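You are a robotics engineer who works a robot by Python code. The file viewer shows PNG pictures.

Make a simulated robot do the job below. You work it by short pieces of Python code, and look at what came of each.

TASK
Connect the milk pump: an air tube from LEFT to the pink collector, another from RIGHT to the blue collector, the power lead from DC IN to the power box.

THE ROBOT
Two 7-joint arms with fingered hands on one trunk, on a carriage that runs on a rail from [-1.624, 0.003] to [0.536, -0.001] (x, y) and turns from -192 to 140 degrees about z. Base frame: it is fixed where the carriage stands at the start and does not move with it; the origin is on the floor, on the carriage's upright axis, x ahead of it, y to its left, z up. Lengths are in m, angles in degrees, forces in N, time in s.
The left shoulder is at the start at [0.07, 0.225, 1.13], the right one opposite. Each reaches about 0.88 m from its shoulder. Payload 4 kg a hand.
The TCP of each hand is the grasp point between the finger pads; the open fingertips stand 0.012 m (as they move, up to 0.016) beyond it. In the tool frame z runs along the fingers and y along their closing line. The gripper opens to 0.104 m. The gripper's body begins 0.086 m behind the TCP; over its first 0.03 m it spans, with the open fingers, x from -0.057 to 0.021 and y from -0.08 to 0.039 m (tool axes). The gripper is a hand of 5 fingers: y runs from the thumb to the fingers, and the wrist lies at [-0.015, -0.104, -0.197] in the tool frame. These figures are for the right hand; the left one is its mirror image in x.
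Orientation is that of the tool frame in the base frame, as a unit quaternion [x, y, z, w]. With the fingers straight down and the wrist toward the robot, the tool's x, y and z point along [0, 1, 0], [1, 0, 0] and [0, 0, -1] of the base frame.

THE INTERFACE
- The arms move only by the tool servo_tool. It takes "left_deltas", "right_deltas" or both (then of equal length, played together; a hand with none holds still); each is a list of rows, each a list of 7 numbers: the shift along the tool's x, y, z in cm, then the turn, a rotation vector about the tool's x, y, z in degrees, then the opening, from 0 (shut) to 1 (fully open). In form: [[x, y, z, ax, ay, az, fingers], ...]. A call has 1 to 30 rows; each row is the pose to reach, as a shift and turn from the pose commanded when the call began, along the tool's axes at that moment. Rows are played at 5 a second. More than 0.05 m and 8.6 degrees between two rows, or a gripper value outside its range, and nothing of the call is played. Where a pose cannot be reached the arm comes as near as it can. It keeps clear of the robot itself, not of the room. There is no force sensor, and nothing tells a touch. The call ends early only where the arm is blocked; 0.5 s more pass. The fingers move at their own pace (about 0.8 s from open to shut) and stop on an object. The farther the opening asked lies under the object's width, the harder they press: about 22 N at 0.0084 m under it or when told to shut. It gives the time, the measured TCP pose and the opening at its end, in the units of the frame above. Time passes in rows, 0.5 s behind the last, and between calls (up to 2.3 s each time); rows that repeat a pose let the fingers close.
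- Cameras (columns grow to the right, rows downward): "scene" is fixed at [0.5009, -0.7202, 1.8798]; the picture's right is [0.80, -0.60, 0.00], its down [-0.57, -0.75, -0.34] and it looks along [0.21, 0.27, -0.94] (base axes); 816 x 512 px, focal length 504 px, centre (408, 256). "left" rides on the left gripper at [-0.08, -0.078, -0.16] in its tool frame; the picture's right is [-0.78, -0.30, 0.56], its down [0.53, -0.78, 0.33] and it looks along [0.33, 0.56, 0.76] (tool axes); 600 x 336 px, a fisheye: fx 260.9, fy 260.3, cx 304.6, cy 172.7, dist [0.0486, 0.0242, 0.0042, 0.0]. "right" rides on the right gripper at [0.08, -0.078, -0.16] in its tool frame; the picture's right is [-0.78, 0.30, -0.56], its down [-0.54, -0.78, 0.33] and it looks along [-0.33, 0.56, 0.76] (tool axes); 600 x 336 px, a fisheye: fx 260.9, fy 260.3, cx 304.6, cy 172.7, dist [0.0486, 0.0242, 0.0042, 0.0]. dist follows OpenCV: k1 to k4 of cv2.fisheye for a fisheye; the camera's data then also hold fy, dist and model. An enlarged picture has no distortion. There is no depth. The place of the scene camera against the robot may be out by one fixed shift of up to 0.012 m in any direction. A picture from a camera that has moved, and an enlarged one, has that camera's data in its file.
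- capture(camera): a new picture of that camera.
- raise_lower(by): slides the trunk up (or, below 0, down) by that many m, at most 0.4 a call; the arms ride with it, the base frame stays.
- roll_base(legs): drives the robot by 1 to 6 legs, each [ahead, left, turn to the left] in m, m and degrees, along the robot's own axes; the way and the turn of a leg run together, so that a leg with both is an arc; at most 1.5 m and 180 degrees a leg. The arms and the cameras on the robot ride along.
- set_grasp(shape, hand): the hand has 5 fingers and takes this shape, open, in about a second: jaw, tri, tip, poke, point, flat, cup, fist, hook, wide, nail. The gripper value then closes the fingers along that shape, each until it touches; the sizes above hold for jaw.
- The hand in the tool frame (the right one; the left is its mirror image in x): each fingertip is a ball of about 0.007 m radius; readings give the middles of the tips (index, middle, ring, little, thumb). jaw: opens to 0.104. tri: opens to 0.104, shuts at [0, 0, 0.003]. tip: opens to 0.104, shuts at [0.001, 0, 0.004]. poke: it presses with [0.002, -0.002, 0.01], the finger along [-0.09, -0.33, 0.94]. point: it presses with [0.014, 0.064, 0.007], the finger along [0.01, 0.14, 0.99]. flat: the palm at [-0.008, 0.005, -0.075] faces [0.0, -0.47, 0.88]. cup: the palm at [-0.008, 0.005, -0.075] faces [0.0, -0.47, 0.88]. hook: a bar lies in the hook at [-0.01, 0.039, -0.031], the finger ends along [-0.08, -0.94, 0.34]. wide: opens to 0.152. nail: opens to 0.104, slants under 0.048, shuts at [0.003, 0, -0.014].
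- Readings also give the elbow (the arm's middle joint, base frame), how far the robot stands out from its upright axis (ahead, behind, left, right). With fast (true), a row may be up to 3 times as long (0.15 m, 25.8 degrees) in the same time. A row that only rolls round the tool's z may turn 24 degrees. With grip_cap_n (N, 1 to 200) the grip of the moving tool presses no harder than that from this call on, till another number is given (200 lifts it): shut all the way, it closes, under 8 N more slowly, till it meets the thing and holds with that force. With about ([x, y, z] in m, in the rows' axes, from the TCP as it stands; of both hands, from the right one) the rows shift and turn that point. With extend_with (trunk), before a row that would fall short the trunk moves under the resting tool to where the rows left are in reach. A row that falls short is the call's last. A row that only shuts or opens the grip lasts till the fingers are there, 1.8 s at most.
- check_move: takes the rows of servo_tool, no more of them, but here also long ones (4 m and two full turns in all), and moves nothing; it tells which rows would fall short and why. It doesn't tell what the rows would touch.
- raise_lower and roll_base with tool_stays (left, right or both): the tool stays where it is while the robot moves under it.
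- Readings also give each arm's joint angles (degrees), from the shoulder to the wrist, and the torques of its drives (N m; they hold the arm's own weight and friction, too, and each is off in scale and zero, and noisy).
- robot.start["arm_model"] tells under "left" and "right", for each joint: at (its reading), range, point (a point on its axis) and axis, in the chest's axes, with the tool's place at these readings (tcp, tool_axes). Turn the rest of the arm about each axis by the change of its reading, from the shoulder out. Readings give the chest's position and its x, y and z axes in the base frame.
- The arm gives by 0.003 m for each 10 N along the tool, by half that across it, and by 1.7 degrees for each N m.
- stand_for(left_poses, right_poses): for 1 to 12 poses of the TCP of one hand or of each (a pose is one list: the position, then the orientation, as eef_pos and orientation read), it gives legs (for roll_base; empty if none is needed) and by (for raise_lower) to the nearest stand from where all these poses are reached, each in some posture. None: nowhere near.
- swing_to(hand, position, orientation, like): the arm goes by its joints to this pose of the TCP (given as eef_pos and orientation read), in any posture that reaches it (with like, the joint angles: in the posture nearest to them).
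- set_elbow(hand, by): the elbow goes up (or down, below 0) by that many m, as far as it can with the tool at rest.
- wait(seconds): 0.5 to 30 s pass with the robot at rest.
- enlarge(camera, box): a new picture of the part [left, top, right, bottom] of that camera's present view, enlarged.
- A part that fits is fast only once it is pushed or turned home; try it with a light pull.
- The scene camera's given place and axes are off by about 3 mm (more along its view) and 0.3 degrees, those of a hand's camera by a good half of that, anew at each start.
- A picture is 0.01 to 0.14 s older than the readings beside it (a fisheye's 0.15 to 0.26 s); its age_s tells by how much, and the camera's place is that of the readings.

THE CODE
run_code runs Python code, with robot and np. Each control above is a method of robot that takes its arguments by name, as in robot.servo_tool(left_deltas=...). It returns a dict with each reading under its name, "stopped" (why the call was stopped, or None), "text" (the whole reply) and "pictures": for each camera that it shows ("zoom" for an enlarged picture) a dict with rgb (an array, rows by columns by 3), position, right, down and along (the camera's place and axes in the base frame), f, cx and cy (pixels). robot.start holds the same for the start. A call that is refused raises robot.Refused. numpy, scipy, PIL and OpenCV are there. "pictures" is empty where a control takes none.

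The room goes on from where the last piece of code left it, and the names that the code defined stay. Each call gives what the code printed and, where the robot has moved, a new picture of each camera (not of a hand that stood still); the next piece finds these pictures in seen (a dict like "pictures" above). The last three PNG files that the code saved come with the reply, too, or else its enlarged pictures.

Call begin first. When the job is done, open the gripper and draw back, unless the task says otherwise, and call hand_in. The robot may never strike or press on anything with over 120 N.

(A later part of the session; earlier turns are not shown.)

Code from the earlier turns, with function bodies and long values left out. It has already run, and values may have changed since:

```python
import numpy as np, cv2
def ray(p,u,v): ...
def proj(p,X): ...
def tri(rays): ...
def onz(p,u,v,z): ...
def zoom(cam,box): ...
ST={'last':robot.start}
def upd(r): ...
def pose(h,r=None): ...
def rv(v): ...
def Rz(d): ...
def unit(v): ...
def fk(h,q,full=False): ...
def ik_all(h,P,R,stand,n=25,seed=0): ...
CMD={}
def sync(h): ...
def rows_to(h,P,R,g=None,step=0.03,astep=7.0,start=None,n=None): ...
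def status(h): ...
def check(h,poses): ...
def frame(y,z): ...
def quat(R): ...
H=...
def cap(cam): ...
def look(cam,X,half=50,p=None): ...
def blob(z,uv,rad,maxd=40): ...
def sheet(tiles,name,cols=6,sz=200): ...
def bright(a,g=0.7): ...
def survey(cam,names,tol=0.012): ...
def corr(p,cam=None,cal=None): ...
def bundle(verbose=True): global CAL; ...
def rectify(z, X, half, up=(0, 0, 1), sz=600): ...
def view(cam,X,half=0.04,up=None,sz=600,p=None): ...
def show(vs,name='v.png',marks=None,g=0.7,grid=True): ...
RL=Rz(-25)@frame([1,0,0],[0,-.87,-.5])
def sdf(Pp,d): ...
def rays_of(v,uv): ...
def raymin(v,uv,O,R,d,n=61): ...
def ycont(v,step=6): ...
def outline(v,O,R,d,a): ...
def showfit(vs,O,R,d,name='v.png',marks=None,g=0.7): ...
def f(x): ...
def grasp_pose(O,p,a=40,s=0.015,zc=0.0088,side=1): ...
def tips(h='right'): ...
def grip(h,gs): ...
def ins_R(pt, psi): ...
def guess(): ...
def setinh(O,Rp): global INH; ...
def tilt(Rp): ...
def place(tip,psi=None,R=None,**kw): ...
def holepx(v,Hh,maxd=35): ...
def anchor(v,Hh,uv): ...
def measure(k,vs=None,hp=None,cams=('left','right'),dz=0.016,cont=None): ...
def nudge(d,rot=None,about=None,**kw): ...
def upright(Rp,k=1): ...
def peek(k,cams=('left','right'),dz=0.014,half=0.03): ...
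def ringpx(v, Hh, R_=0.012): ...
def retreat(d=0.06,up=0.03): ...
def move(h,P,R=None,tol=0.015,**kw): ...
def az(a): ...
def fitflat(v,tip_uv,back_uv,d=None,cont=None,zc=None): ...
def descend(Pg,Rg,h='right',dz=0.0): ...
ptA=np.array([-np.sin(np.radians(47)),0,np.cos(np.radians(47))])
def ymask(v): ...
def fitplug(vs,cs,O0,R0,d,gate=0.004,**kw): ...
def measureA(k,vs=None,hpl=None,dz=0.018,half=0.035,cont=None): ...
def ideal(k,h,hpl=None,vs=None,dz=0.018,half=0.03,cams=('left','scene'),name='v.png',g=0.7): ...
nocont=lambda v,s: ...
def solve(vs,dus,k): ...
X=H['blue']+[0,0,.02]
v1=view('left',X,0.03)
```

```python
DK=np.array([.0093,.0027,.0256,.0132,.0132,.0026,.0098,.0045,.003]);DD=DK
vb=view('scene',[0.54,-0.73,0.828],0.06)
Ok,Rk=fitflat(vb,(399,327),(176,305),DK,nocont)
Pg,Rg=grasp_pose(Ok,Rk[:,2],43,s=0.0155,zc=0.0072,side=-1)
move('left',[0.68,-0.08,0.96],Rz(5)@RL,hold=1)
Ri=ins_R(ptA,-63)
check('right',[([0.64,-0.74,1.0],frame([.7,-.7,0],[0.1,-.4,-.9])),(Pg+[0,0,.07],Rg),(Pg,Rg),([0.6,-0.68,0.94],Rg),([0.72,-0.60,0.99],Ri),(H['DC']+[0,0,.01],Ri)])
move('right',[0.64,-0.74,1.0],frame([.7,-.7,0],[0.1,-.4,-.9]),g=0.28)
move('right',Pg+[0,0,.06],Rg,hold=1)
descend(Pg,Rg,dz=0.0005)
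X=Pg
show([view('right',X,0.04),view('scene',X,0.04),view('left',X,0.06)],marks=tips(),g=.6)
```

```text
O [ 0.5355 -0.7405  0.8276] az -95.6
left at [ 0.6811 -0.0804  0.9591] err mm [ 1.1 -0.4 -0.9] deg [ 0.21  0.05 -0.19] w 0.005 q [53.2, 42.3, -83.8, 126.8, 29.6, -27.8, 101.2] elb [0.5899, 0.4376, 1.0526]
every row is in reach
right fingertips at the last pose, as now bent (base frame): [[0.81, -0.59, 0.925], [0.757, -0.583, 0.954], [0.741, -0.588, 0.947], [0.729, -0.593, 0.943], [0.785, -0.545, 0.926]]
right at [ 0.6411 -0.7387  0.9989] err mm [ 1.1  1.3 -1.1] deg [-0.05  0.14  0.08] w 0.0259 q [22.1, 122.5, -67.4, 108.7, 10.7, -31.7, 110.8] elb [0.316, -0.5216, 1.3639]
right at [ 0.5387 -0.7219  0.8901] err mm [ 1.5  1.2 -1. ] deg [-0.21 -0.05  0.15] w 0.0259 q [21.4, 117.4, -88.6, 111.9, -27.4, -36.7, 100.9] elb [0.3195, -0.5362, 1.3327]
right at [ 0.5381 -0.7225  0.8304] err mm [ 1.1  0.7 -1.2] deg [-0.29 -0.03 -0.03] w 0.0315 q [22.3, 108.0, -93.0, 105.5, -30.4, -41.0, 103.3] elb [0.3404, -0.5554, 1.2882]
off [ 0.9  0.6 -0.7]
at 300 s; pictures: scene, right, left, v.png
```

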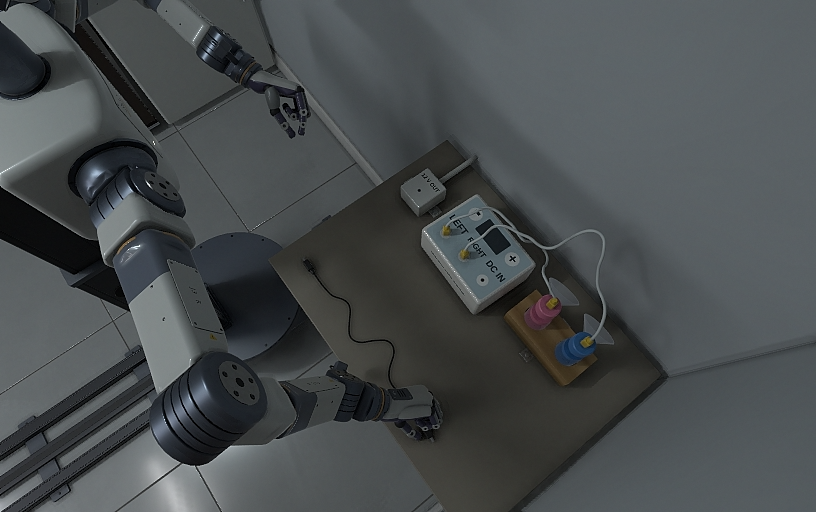

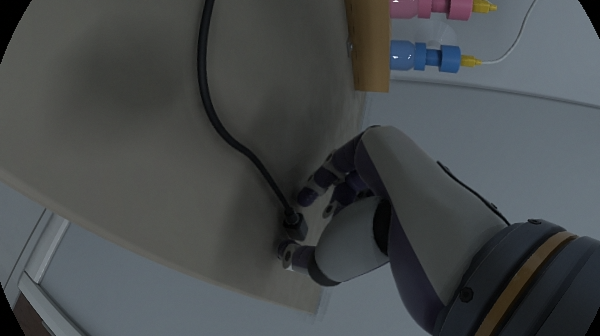

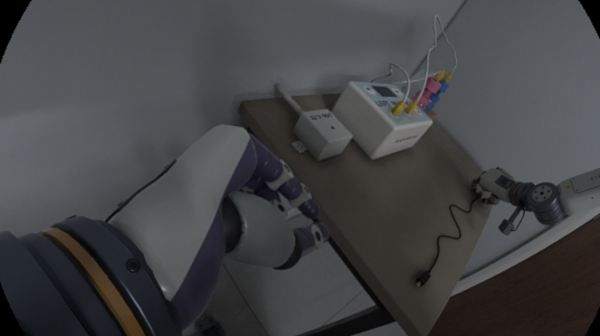

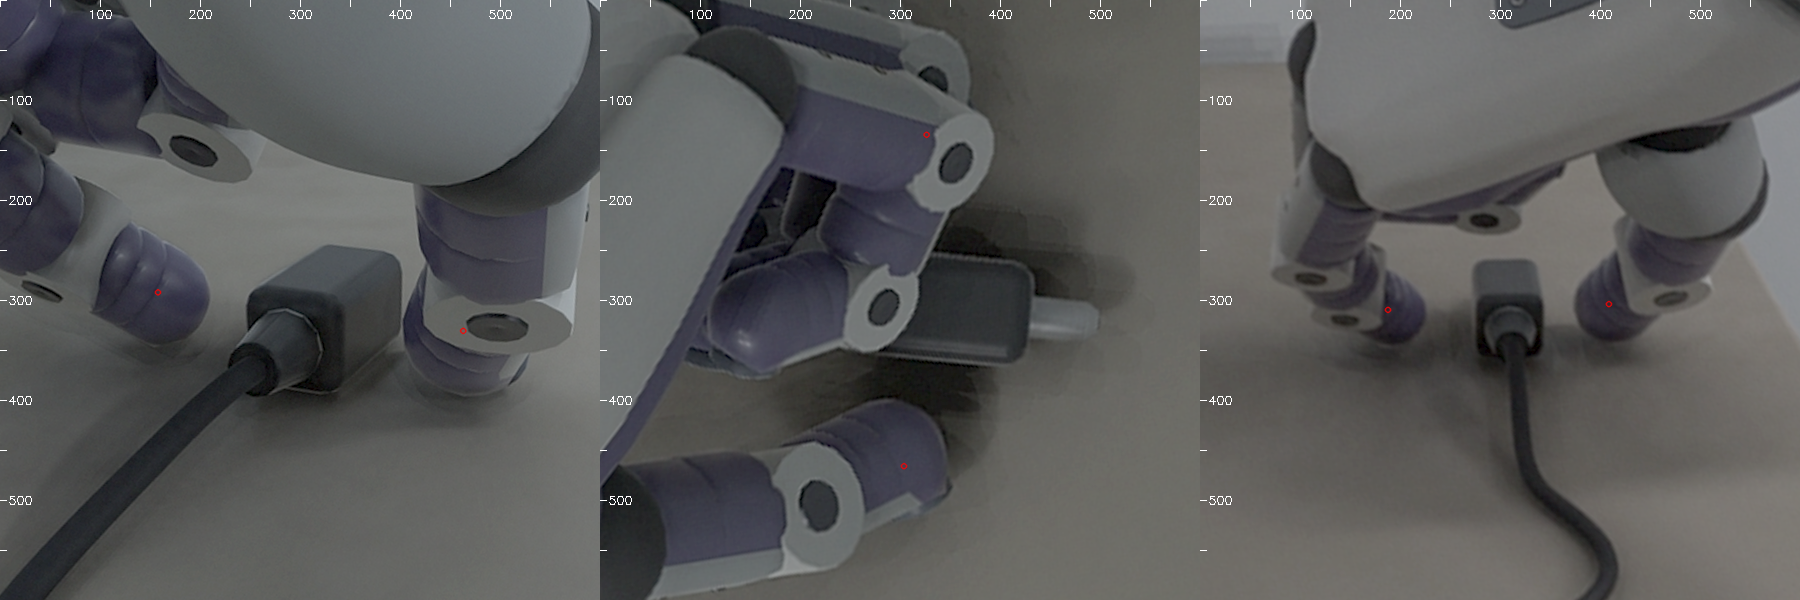

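```python
move('right',CMD['right'][0]+[-0.0003,-0.0005,-0.0008],step=0.002,quiet=True)
grip('right',[.2,.15,.11,.06,0,0])
P0=CMD['right'][0].copy()
move('right',P0+[0,0,0.03],step=0.006,hold=1)
va=[view(c,pose('right')[0],0.04) for c in ('right','scene')];show(va,'a.png',g=.6)
move('right',[0.62,-0.71,0.93],step=0.015)
move('right',[0.73,-0.64,0.995],Ri,step=0.015,astep=5,hold=2)
X=pose('right')[0]
vs=[view('left',X,0.04),view('right',X,0.04),view('scene',X,0.04)]
INH=(np.array([0,0,.0025])+ptA*0.016,frame([0,1,0],ptA))
showfit(vs,*guess(),DK,g=.6)
```

```text
w 0.0149 [0.001, 0.0131, 0.0032] [-0.0001, -0.01, 0.0015] [0.5381, -0.723, 0.8303]
right at [ 0.5362 -0.7229  0.8609] err mm [-0.5  0.8  0.1] deg [-0.21  0.1   0.09] w 0.0162 q [22.4, 112.6, -91.4, 108.7, -29.3, -38.8, 102.1] elb [0.3284, -0.5447, 1.3076]
right at [ 0.6193 -0.7082  0.928 ] err mm [-0.7  1.8 -2. ] deg [-0.21  0.1   0.09] w 0.0156 q [12.7, 117.5, -67.6, 112.2, -3.6, -34.8, 82.5] elb [0.3512, -0.5345, 1.3453]
right at [ 0.7298 -0.6387  0.9929] err mm [-0.2  1.3 -2.1] deg [-0.32 -0.25 -0.04] w 0.0154 q [58.6, 113.8, -88.2, 104.8, 32.9, -8.1, 127.8] elb [0.2757, -0.5451, 1.2701]
at 312 s; pictures: scene, right, a.png, v.png
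```

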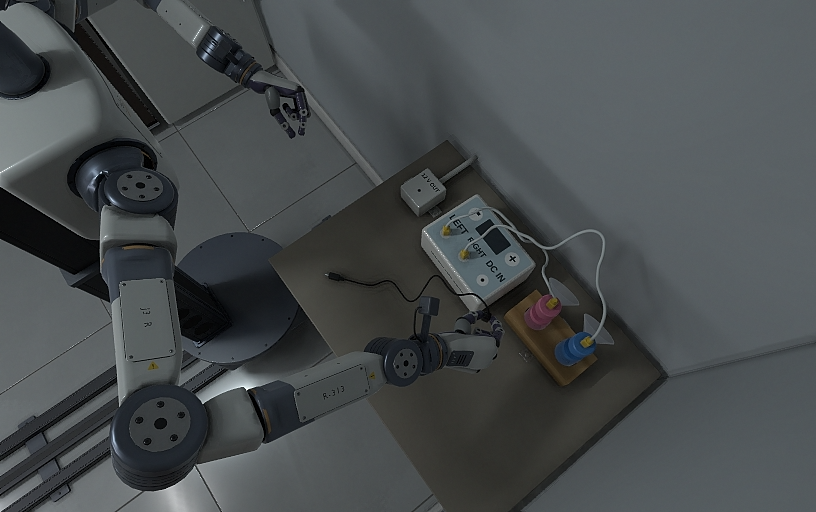

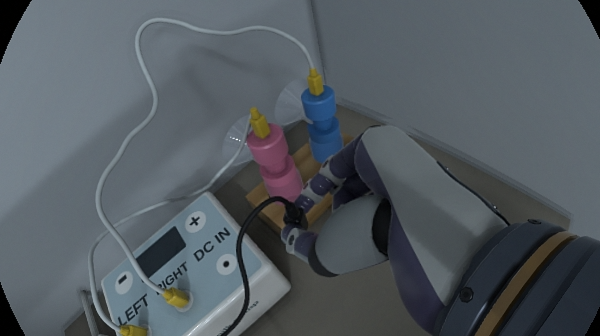

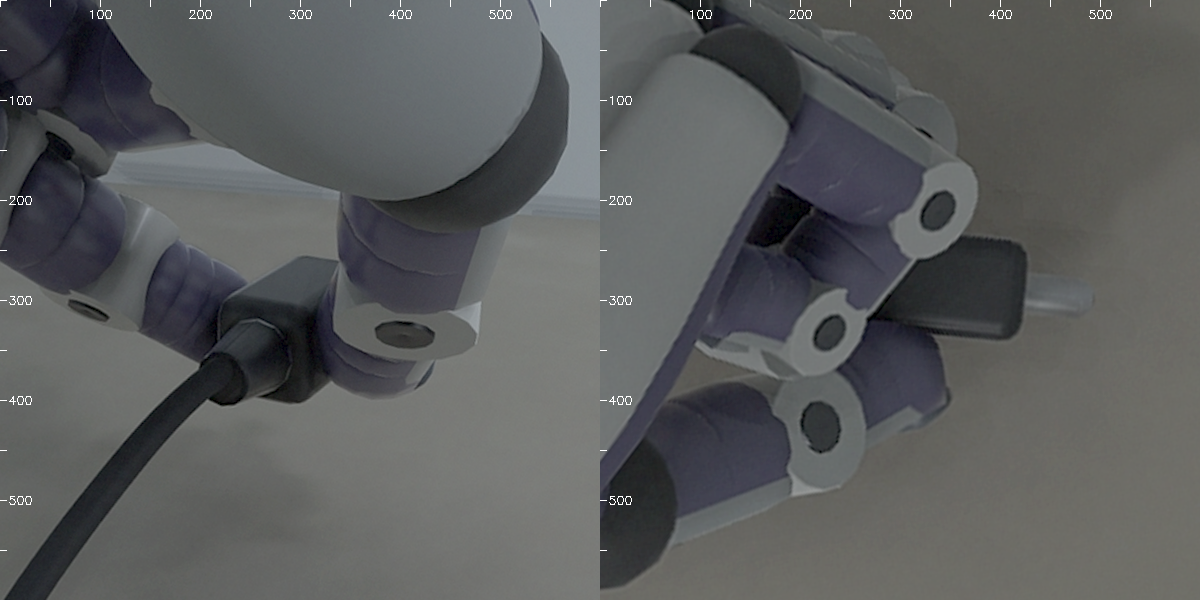

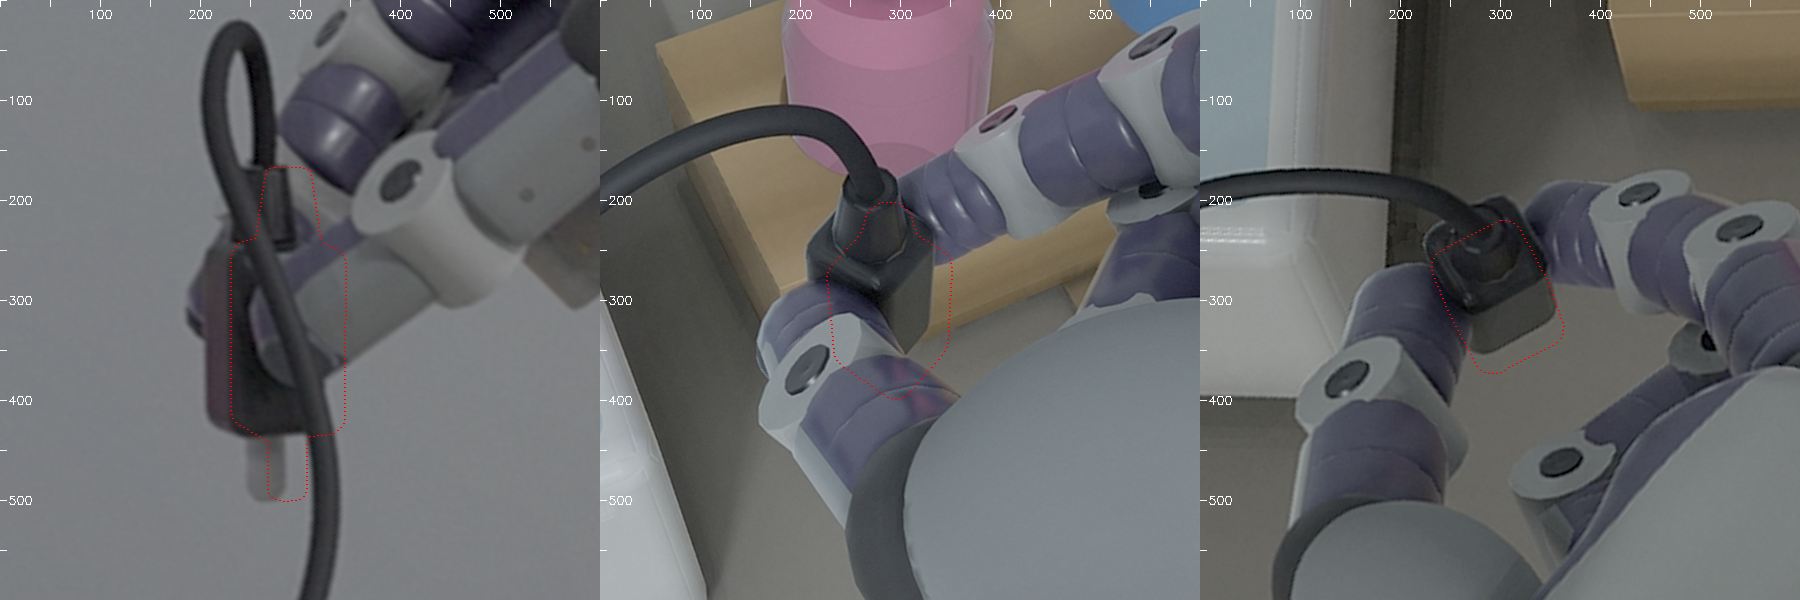

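```python
O0,R0=guess();setinh(O0+[0.003,0.0009,0],R0)
place(H['DC']+[-0.02,-0.015,.04],step=0.012)
place(H['DC']+[0,0,.012],step=0.008,hold=2)
ideal('DC',0.012,dz=0.022,half=0.035,g=.6)
show([view('left',[0.76,-0.52,0.92],0.14)],'a.png')
```

```text
right at [ 0.7709 -0.5843  0.9842] err mm [ 0.4  1.5 -1.6] deg [-0.39 -0.16  0.07] w 0.0147 q [64.1, 108.1, -89.7, 110.8, 24.2, -20.4, 135.8] elb [0.2957, -0.5531, 1.2437]
right at [ 0.7903 -0.5699  0.9582] err mm [-0.2  0.9  0.4] deg [-0.29 -0.35 -0.05] w 0.0144 q [68.6, 102.9, -96.2, 109.2, 15.5, -23.3, 143.4] elb [0.3209, -0.5608, 1.2249]
left hole px [296.3 489.5] right [-0.97 -0.24  0.  ]
at 315 s; pictures: scene, right, v.png, a.png
```

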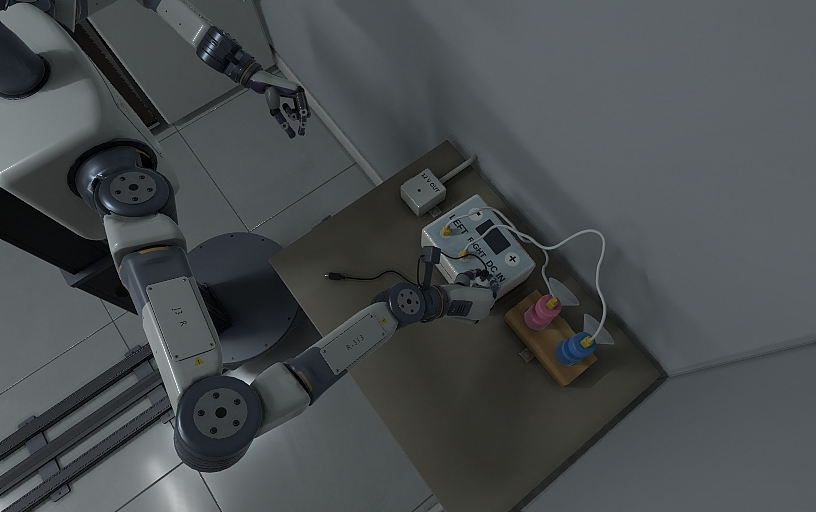

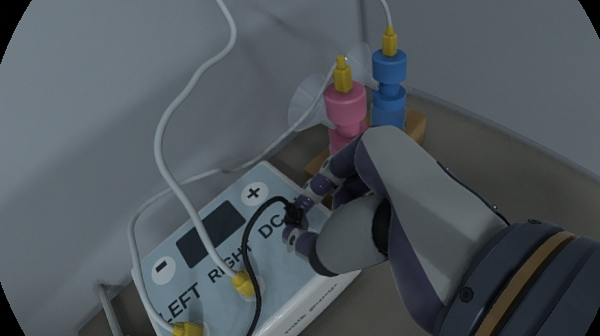

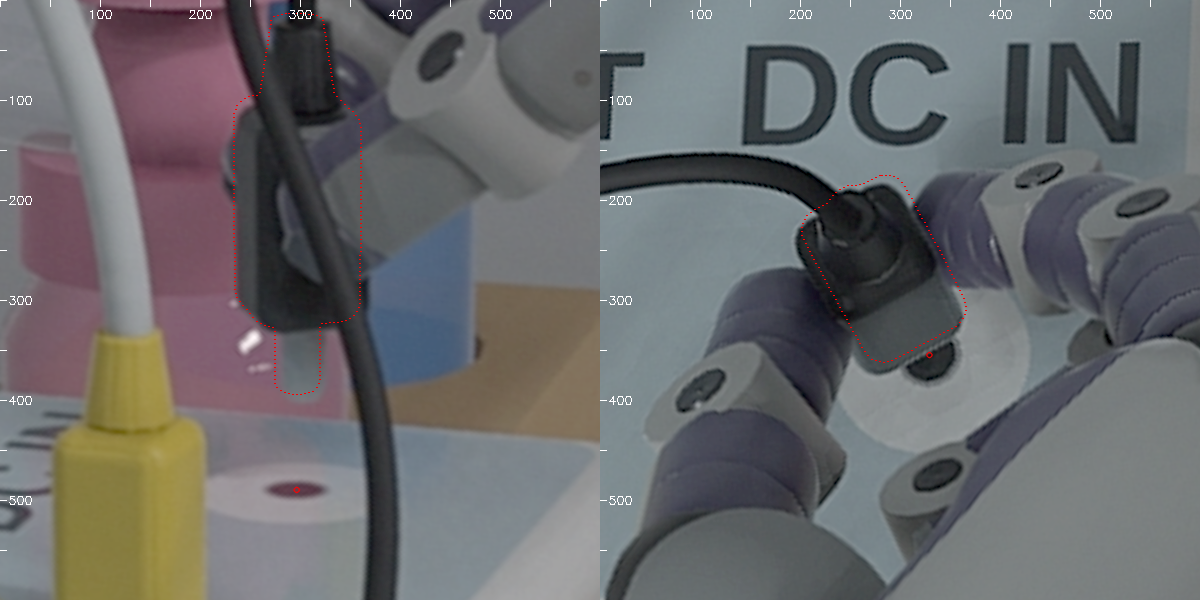

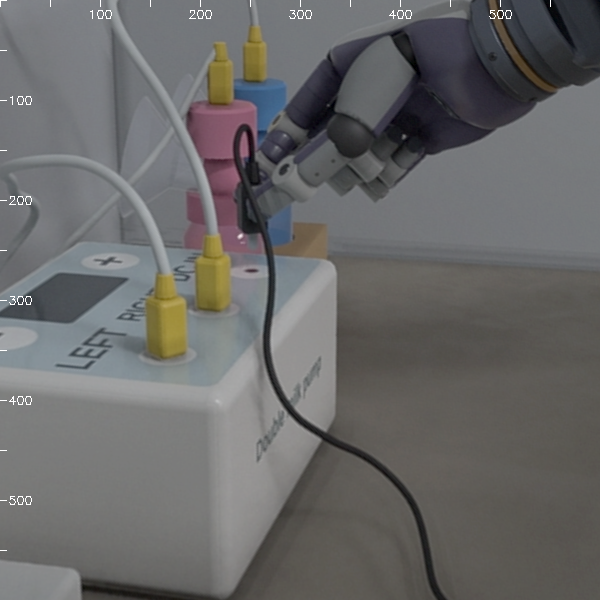

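```python
nudge([0.00095,-0.0006,-0.008],step=0.003)
ideal('DC',0.003,dz=0.018,half=0.03,g=.6)
```

```text
right at [ 0.7922 -0.5716  0.9483] err mm [ 0.8 -0.2 -1.5] deg [-0.29 -0.35 -0.05] w 0.0135 q [69.4, 102.1, -98.1, 108.4, 12.8, -23.0, 145.9] elb [0.3235, -0.5591, 1.2237]
left hole px [295.5 480.9] right [-0.97 -0.24  0.  ]
at 317 s; pictures: scene, right, v.png
```

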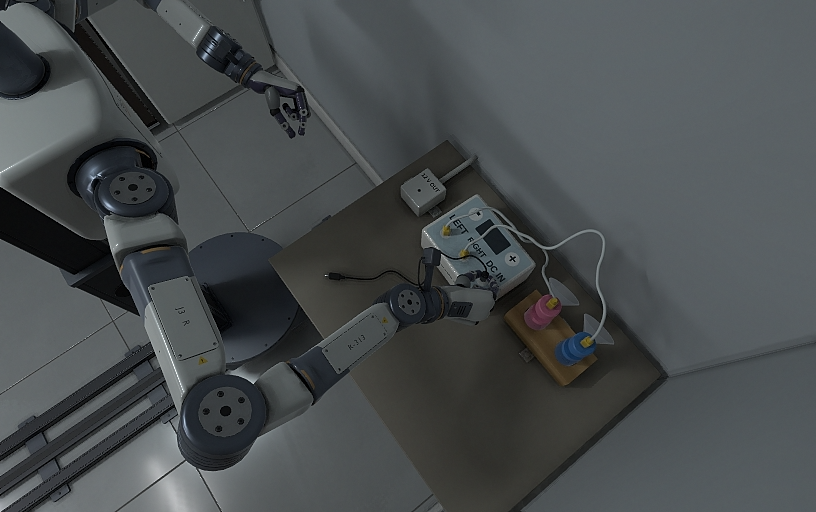

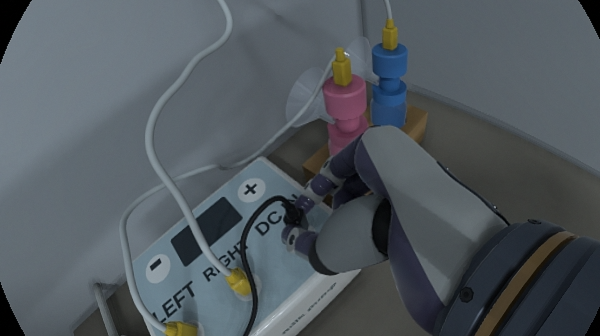

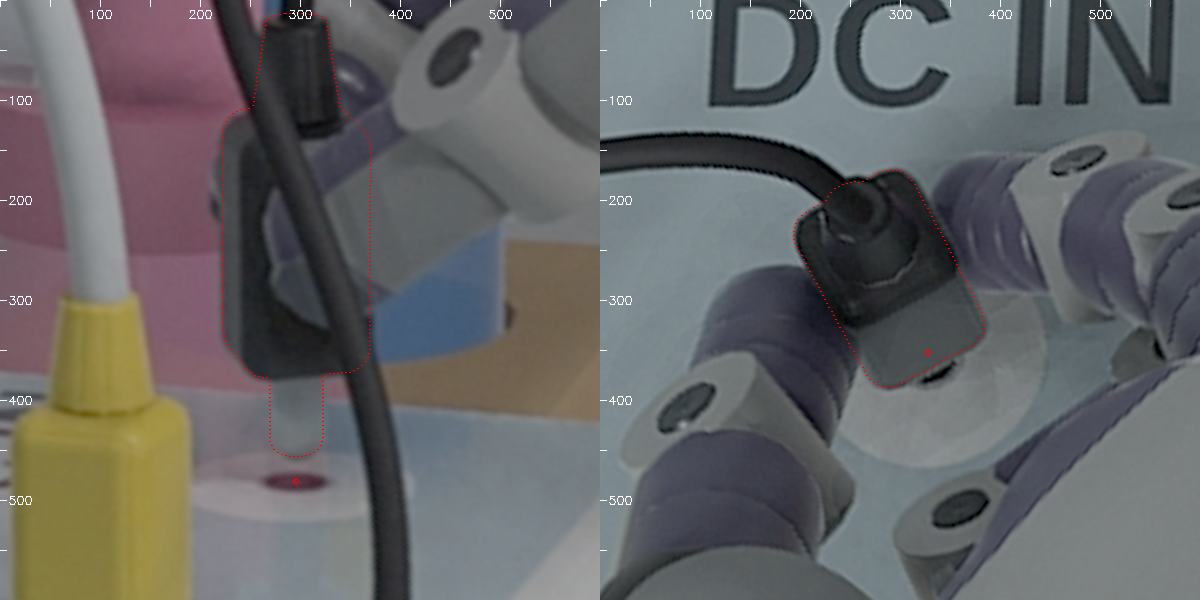

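```python
print(ST['last']['right_joint torques'])
nudge([0,0,-0.005],step=0.0012,hold=0,quiet=True)
nudge([0.0001,0.0003,-0.004],step=0.0012)
print(ST['last']['right_joint torques'])
ideal('DC',-0.004,{'left':(295.5,481)},dz=0.018,half=0.03,g=.6)
```

```text
[4.52, 5.11, 6.8, -0.01, -0.51, 0.16, -0.01]
right at [ 0.7916 -0.5713  0.9409] err mm [ 0.1 -0.2  0.1] deg [-0.08 -0.14 -0.08] w 0.013 q [70.1, 101.3, -99.8, 107.6, 10.5, -22.7, 148.3] elb [0.3277, -0.5635, 1.2206]
[1.72, 5.23, 4.74, 0.45, -0.08, 0.26, -0.28]
left hole px [295.5 481. ] right [-0.97 -0.24  0.  ]
at 319 s; pictures: scene, right, v.png
```

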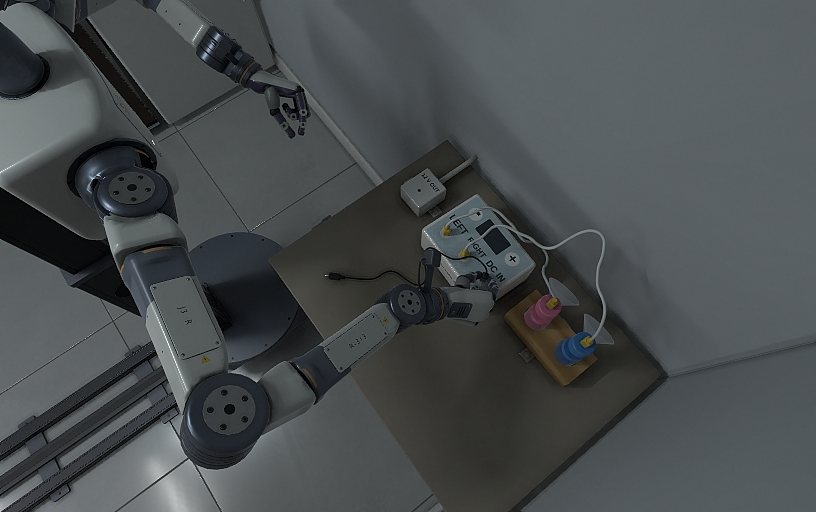

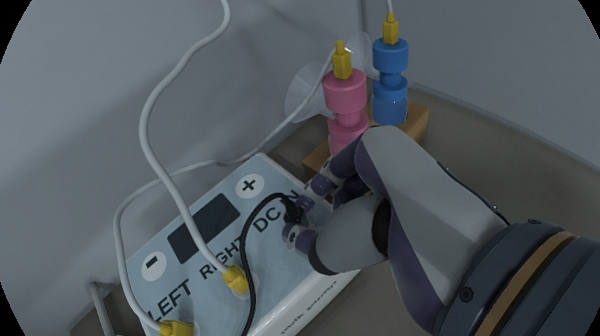

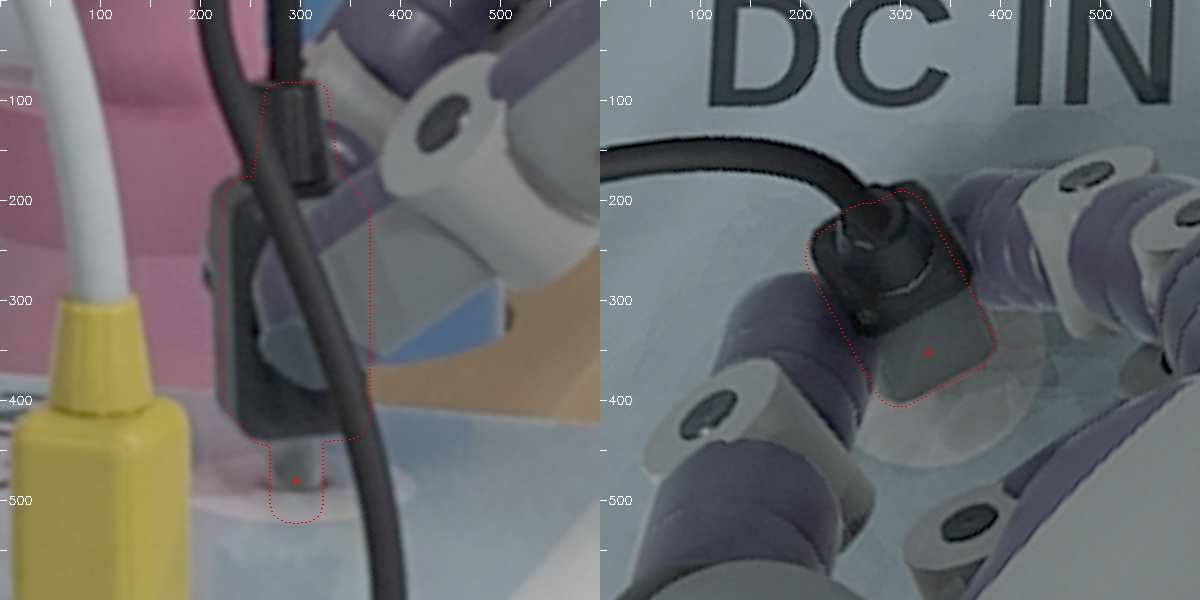

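```python
nudge([-0.0006,0.0007,0],step=0.001,hold=0,quiet=True)
nudge([-0.0003,0.0005,-0.007],step=0.0012)
print(ST['last']['right_joint torques'])
ideal('DC',-0.0085,{'left':(295.5,481)},dz=0.018,half=0.03,g=.6)
```

```text
right at [ 0.7912 -0.5695  0.9391] err mm [0.6 0.4 5.3] deg [-0.37 -0.48 -0.11] w 0.0129 q [70.8, 101.2, -101.1, 107.7, 8.0, -23.0, 150.5] elb [0.3305, -0.5633, 1.2178]
[-0.52, 2.97, 2.05, 1.74, 0.13, 0.35, -0.42]
left hole px [295.5 481. ] right [-0.97 -0.24  0.  ]
at 322 s; pictures: scene, v.png
```

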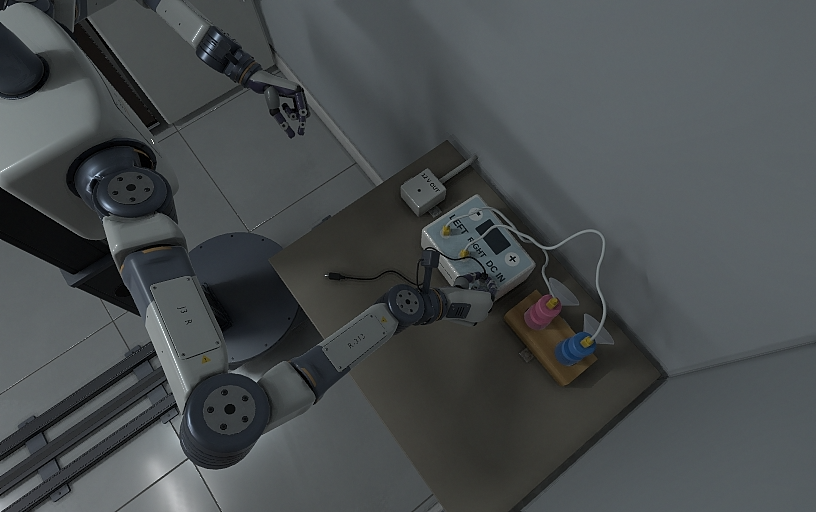

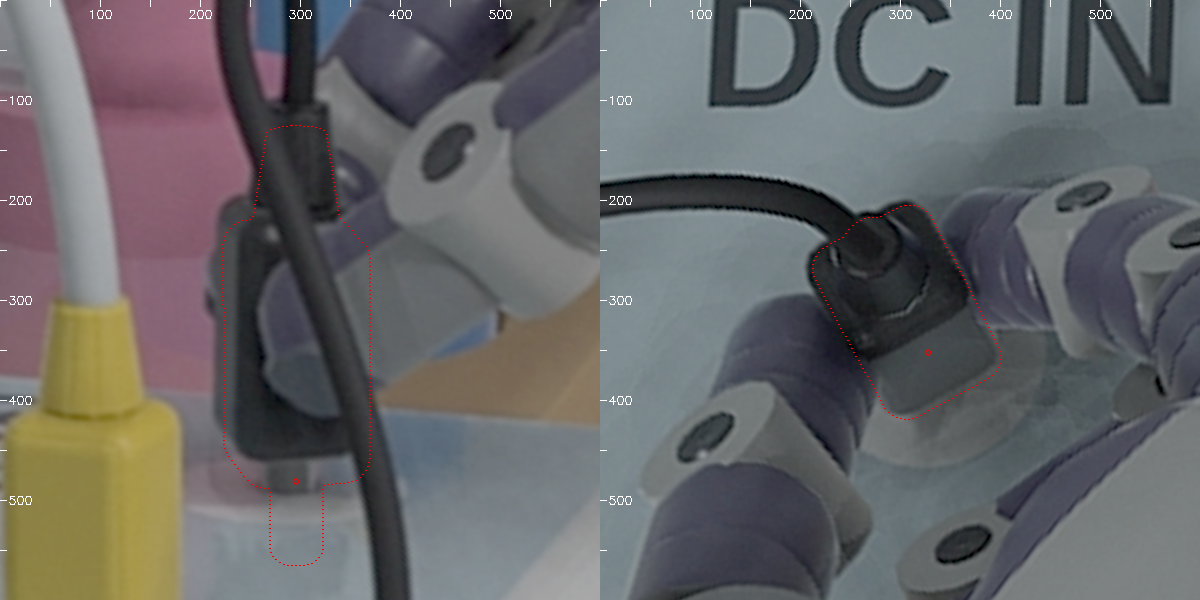

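```python
nudge([0.0006,0.0,-0.005],step=0.001)
print(ST['last']['right_joint torques'])
X=H['DC']+[0,0,.018]
v1=view('left',X,0.03)
nudge([0.0001,0.0002,-0.002],step=0.001)
print(ST['last']['right_joint torques'])
show([v1,view('left',X,0.03),view('scene',X,0.03)],g=.6)
```

```text
right at [ 0.7903 -0.5692  0.934 ] err mm [-0.9  0.7  5.2] deg [-0.4  -0.53  0.02] w 0.0129 q [71.3, 100.8, -102.3, 107.2, 6.1, -22.7, 152.3] elb [0.3303, -0.5618, 1.2156]
[-2.43, 3.17, 0.71, 0.25, 0.16, 0.18, -0.51]
right at [ 0.7905 -0.5692  0.9336] err mm [-0.8  0.5  6.8] deg [-0.41 -0.75 -0.15] w 0.0135 q [71.5, 100.6, -102.6, 107.0, 5.4, -22.7, 153.0] elb [0.3308, -0.5639, 1.2176]
[-3.01, 2.42, -0.21, 1.6, 0.39, 0.28, -0.63]
at 324 s; pictures: scene, right, v.png
```

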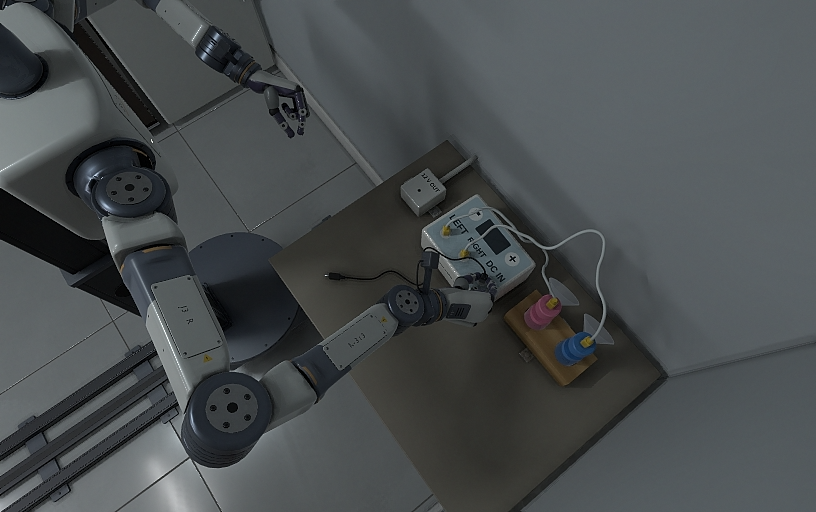

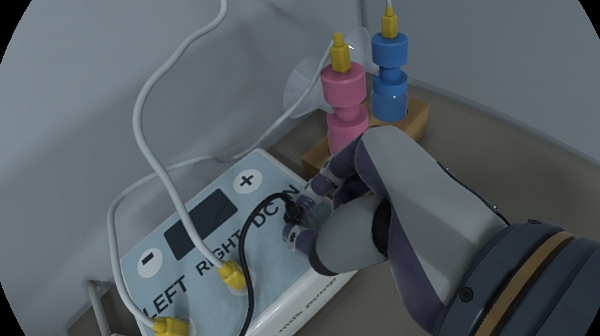

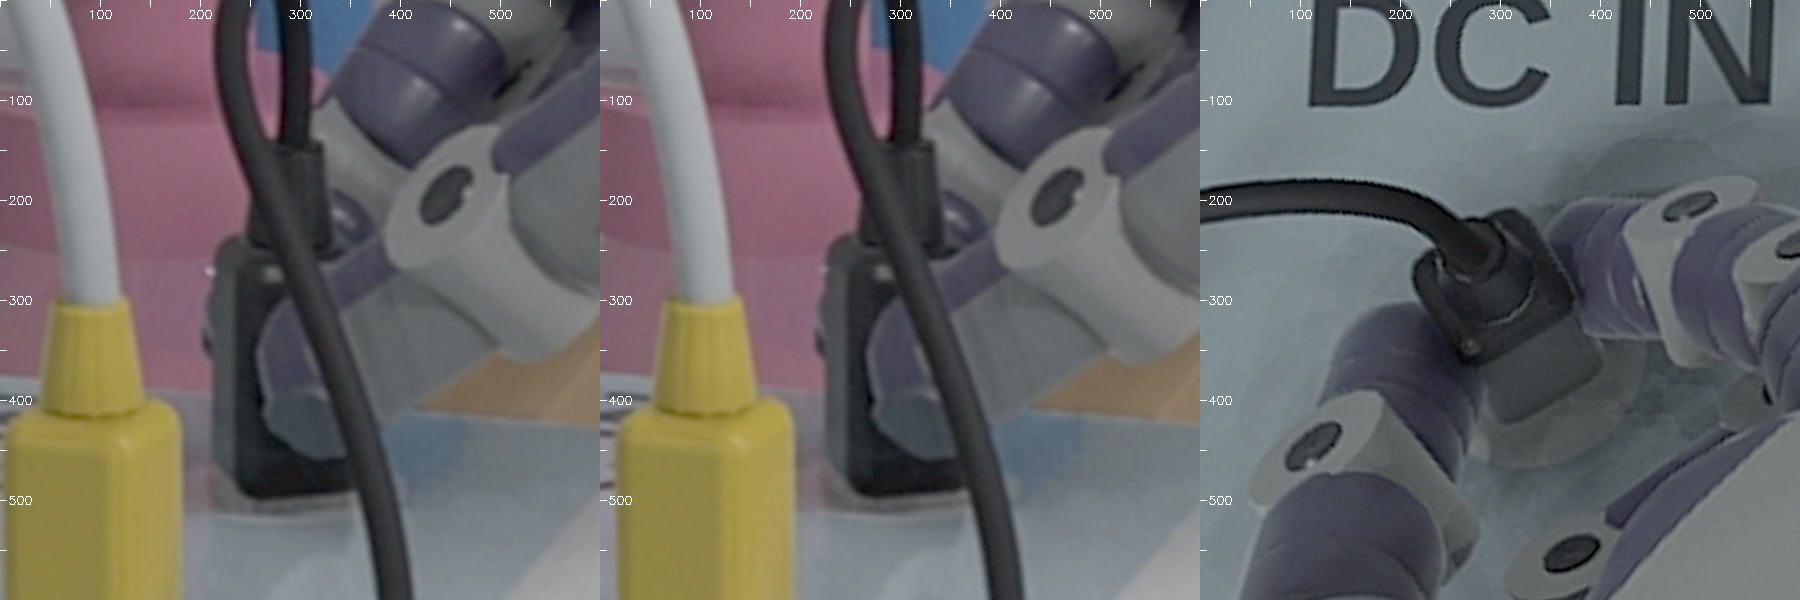

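```python
nudge([0,-0.0008,0.0072],step=0.002,quiet=True)
nudge([0,0,0.0025],step=0.001)
print(ST['last']['right_joint torques'])
v1=view('left',X,0.03)
nudge([0,0.0003,-0.004],step=0.002,hold=1,quiet=True)
grip('right',[.08,.14,.2,.28,.3])
retreat(0.08,0.06)
show([v1,view('left',X,0.03),view('left',[0.70,-0.45,0.88],0.17)],g=.6)
vb=view('scene',[0.57,-0.35,0.828],0.05);vl=view('left',[0.57,-0.35,0.828],0.05)
show([vb,vl],'a.png',g=.6)
```

```text
right at [ 0.7916 -0.5697  0.935 ] err mm [ 0.3  0.8 -1.5] deg [-0.22 -0.22  0.01] w 0.013 q [70.4, 101.0, -100.9, 107.4, 8.6, -22.8, 150.0] elb [0.3289, -0.5584, 1.2199]
[2.52, 4.49, 5.63, 0.42, -0.25, 0.05, -0.21]
w 0.0329 [-0.0006, 0.0232, 0.0039] [0.0, -0.0232, 0.0029] [0.7919, -0.568, 0.9313]
at 332 s; pictures: scene, right, v.png, a.png
```

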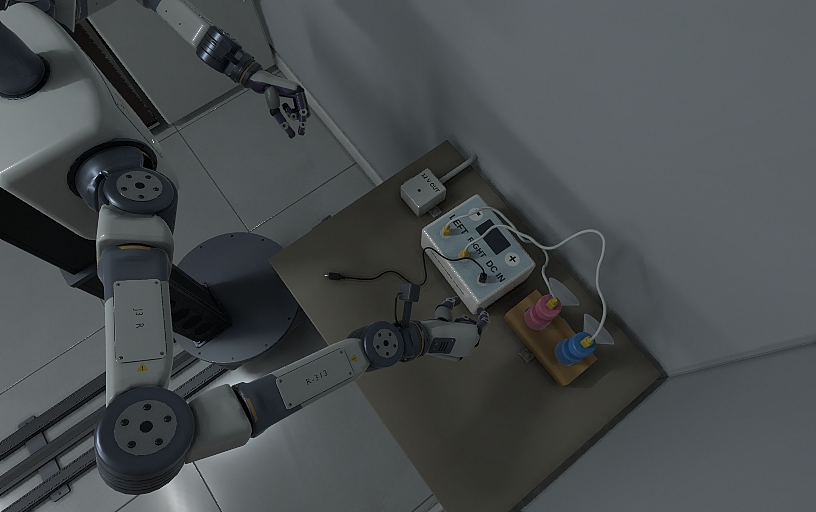

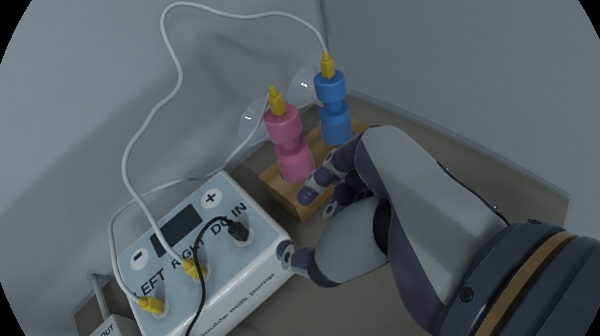

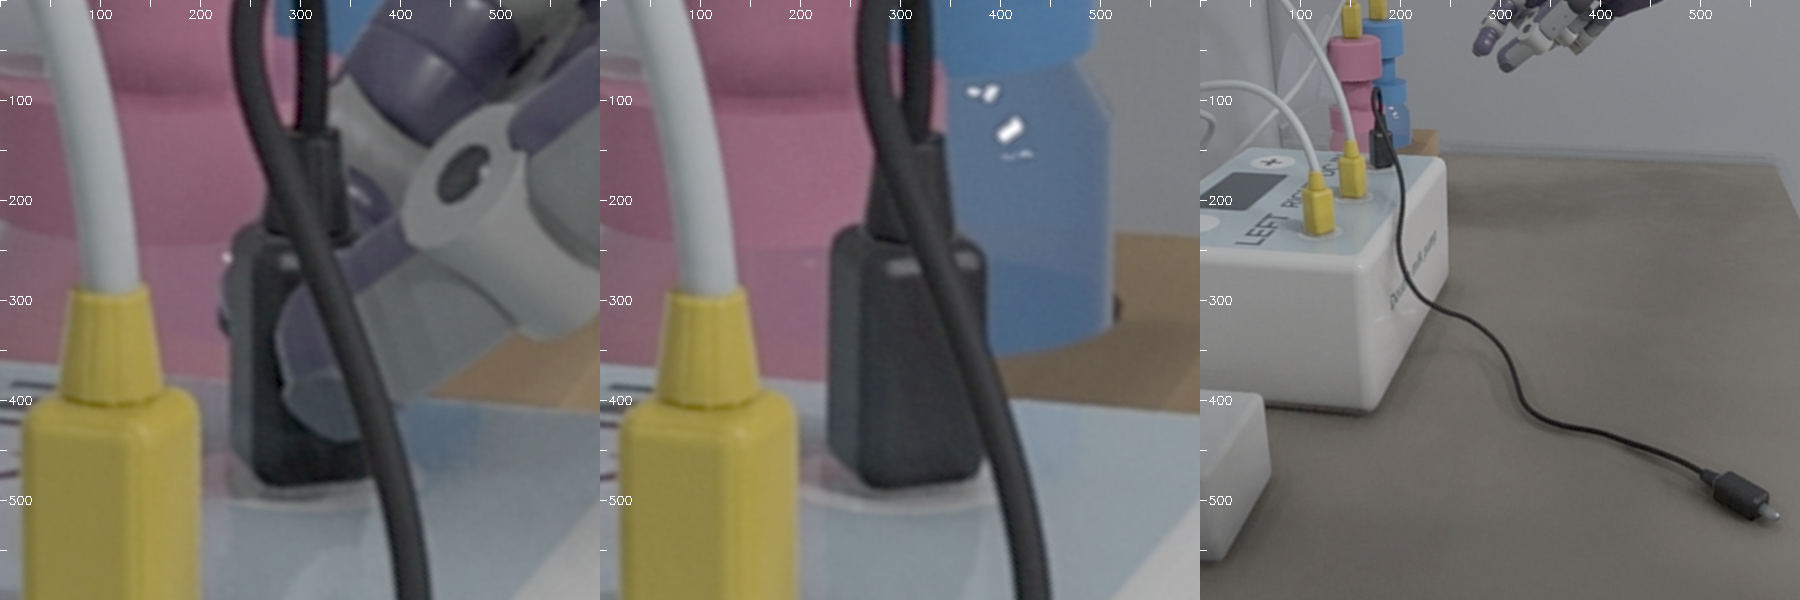

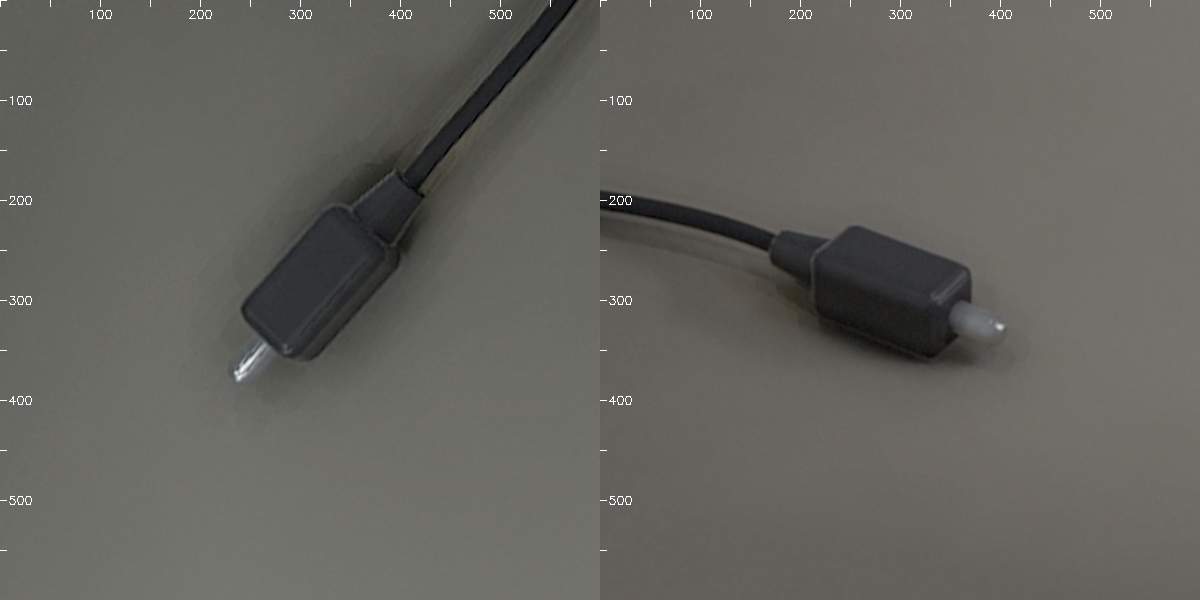

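```python
print(tri([ray(vb,234,377),ray(vl,400,330)]),tri([ray(vb,413,181),ray(vl,175,245)]))
Ok,Rk=fitflat(vb,(234,377),(413,181),DK,nocont)
showfit([vb,vl],Ok,Rk,DK,'a.png',g=.6)
Pg,Rg=grasp_pose(Ok,Rk[:,2],38,s=0.0155,zc=0.0072)
move('left',[0.77,-0.07,0.91],RL,hold=1)
ptk=np.array([np.sin(np.radians(52)),0,np.cos(np.radians(52))])
Ri=ins_R(ptk,72)
status('right')
Rm=frame([1,0,0],[0,0,-1])
check('right',[([0.64,-0.55,1.03],Rm),(Pg+[0,0,.12],Rg),(Pg,Rg),([0.65,-0.33,0.92],Rg),([0.76,-0.31,0.94],Ri),(H['12V']+[0,0,.05],Ri),(H['12V']+[0,0,.01],Ri)])
```

```text
(array([ 0.5564, -0.3383,  0.8285]), [0.94, 0.94]) (array([ 0.5888, -0.3698,  0.8281]), [0.6, 0.6])
O [ 0.5641 -0.3448  0.8276] az 135.4
left at [ 0.7695 -0.0707  0.911 ] err mm [-0.5 -0.7  1. ] deg [0.05 0.05 0.14] w 0.005 q [76.5, 36.0, -110.1, 103.7, 50.4, 0.4, 91.8] elb [0.6524, 0.4075, 1.1303]
right P [ 0.7182 -0.6049  0.9919] z [ 0.652   0.3307 -0.6823] y [ 0.4545 -0.8907  0.0027] w 0.0329 q [58.8, 116.3, -88.9, 112.4, 19.5, -12.4, 141.4] elbow [0.2623, -0.5387, 1.276] chest [0.303, 0.0002, 1.2064]
every row is in reach
right fingertips at the last pose, as now bent (base frame): [[0.843, -0.295, 0.876], [0.801, -0.31, 0.914], [0.803, -0.313, 0.933], [0.805, -0.316, 0.945], [0.828, -0.338, 0.877]]
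at 334 s; pictures: scene, left, a.png
```

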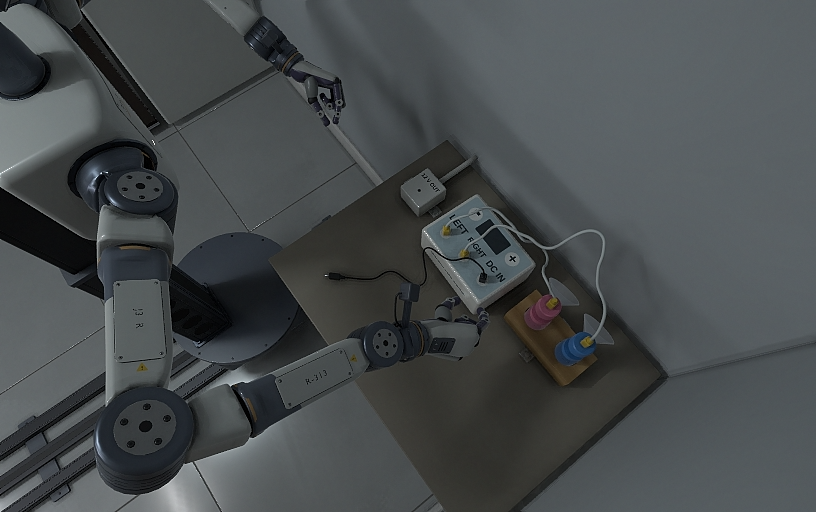

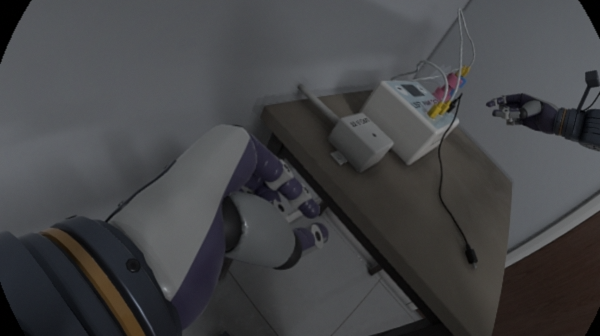

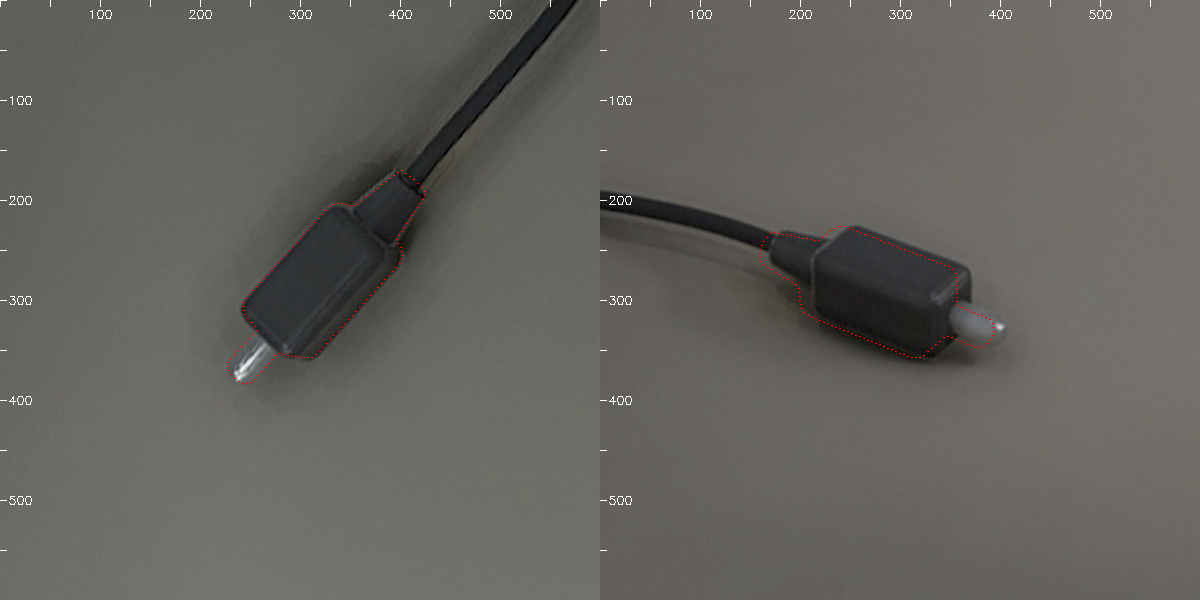

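```python
move('right',[0.64,-0.55,1.03],Rm,g=0.28)
move('right',Pg+[0,0,.12],Rg)
move('right',Pg+[0,0,.05],Rg,step=0.02,hold=1)
show([view('left',[0.64,-0.42,0.89],0.14)],'a.png',g=.6)
descend(Pg,Rg,dz=0.0005)
X=Pg
show([view('right',X,0.04),view('left',X,0.05)],marks=tips(),g=.6)
```

```text
right at [ 0.6389 -0.5491  1.0297] err mm [-1.1  0.9 -0.3] deg [-0.24  0.24  0.  ] w 0.0258 q [15.0, 138.5, -58.8, 118.1, -0.6, 15.8, 113.0] elb [0.3218, -0.4639, 1.4433]
right at [ 0.5772 -0.3571  0.9489] err mm [ 0.3  0.4 -1.8] deg [-0.16 -0.13  0.26] w 0.0258 q [4.5, 113.0, -47.5, 114.9, -12.9, 52.8, 108.1] elb [0.3785, -0.544, 1.3278]
right at [ 0.5759 -0.3562  0.8784] err mm [-1.   1.3 -2.3] deg [-0.32 -0.02  0.05] w 0.0258 q [-1.5, 102.4, -45.7, 109.3, -19.5, 49.0, 107.5] elb [0.3869, -0.5606, 1.2674]
right at [ 0.575  -0.3569  0.8302] err mm [-1.4  1.2 -1. ] deg [-0.17  0.04  0.03] w 0.0262 q [-4.2, 94.0, -44.3, 103.9, -25.8, 48.5, 108.5] elb [0.3902, -0.5673, 1.2159]
off [-1.9  0.6 -0.5]
at 344 s; pictures: scene, right, a.png, v.png
```

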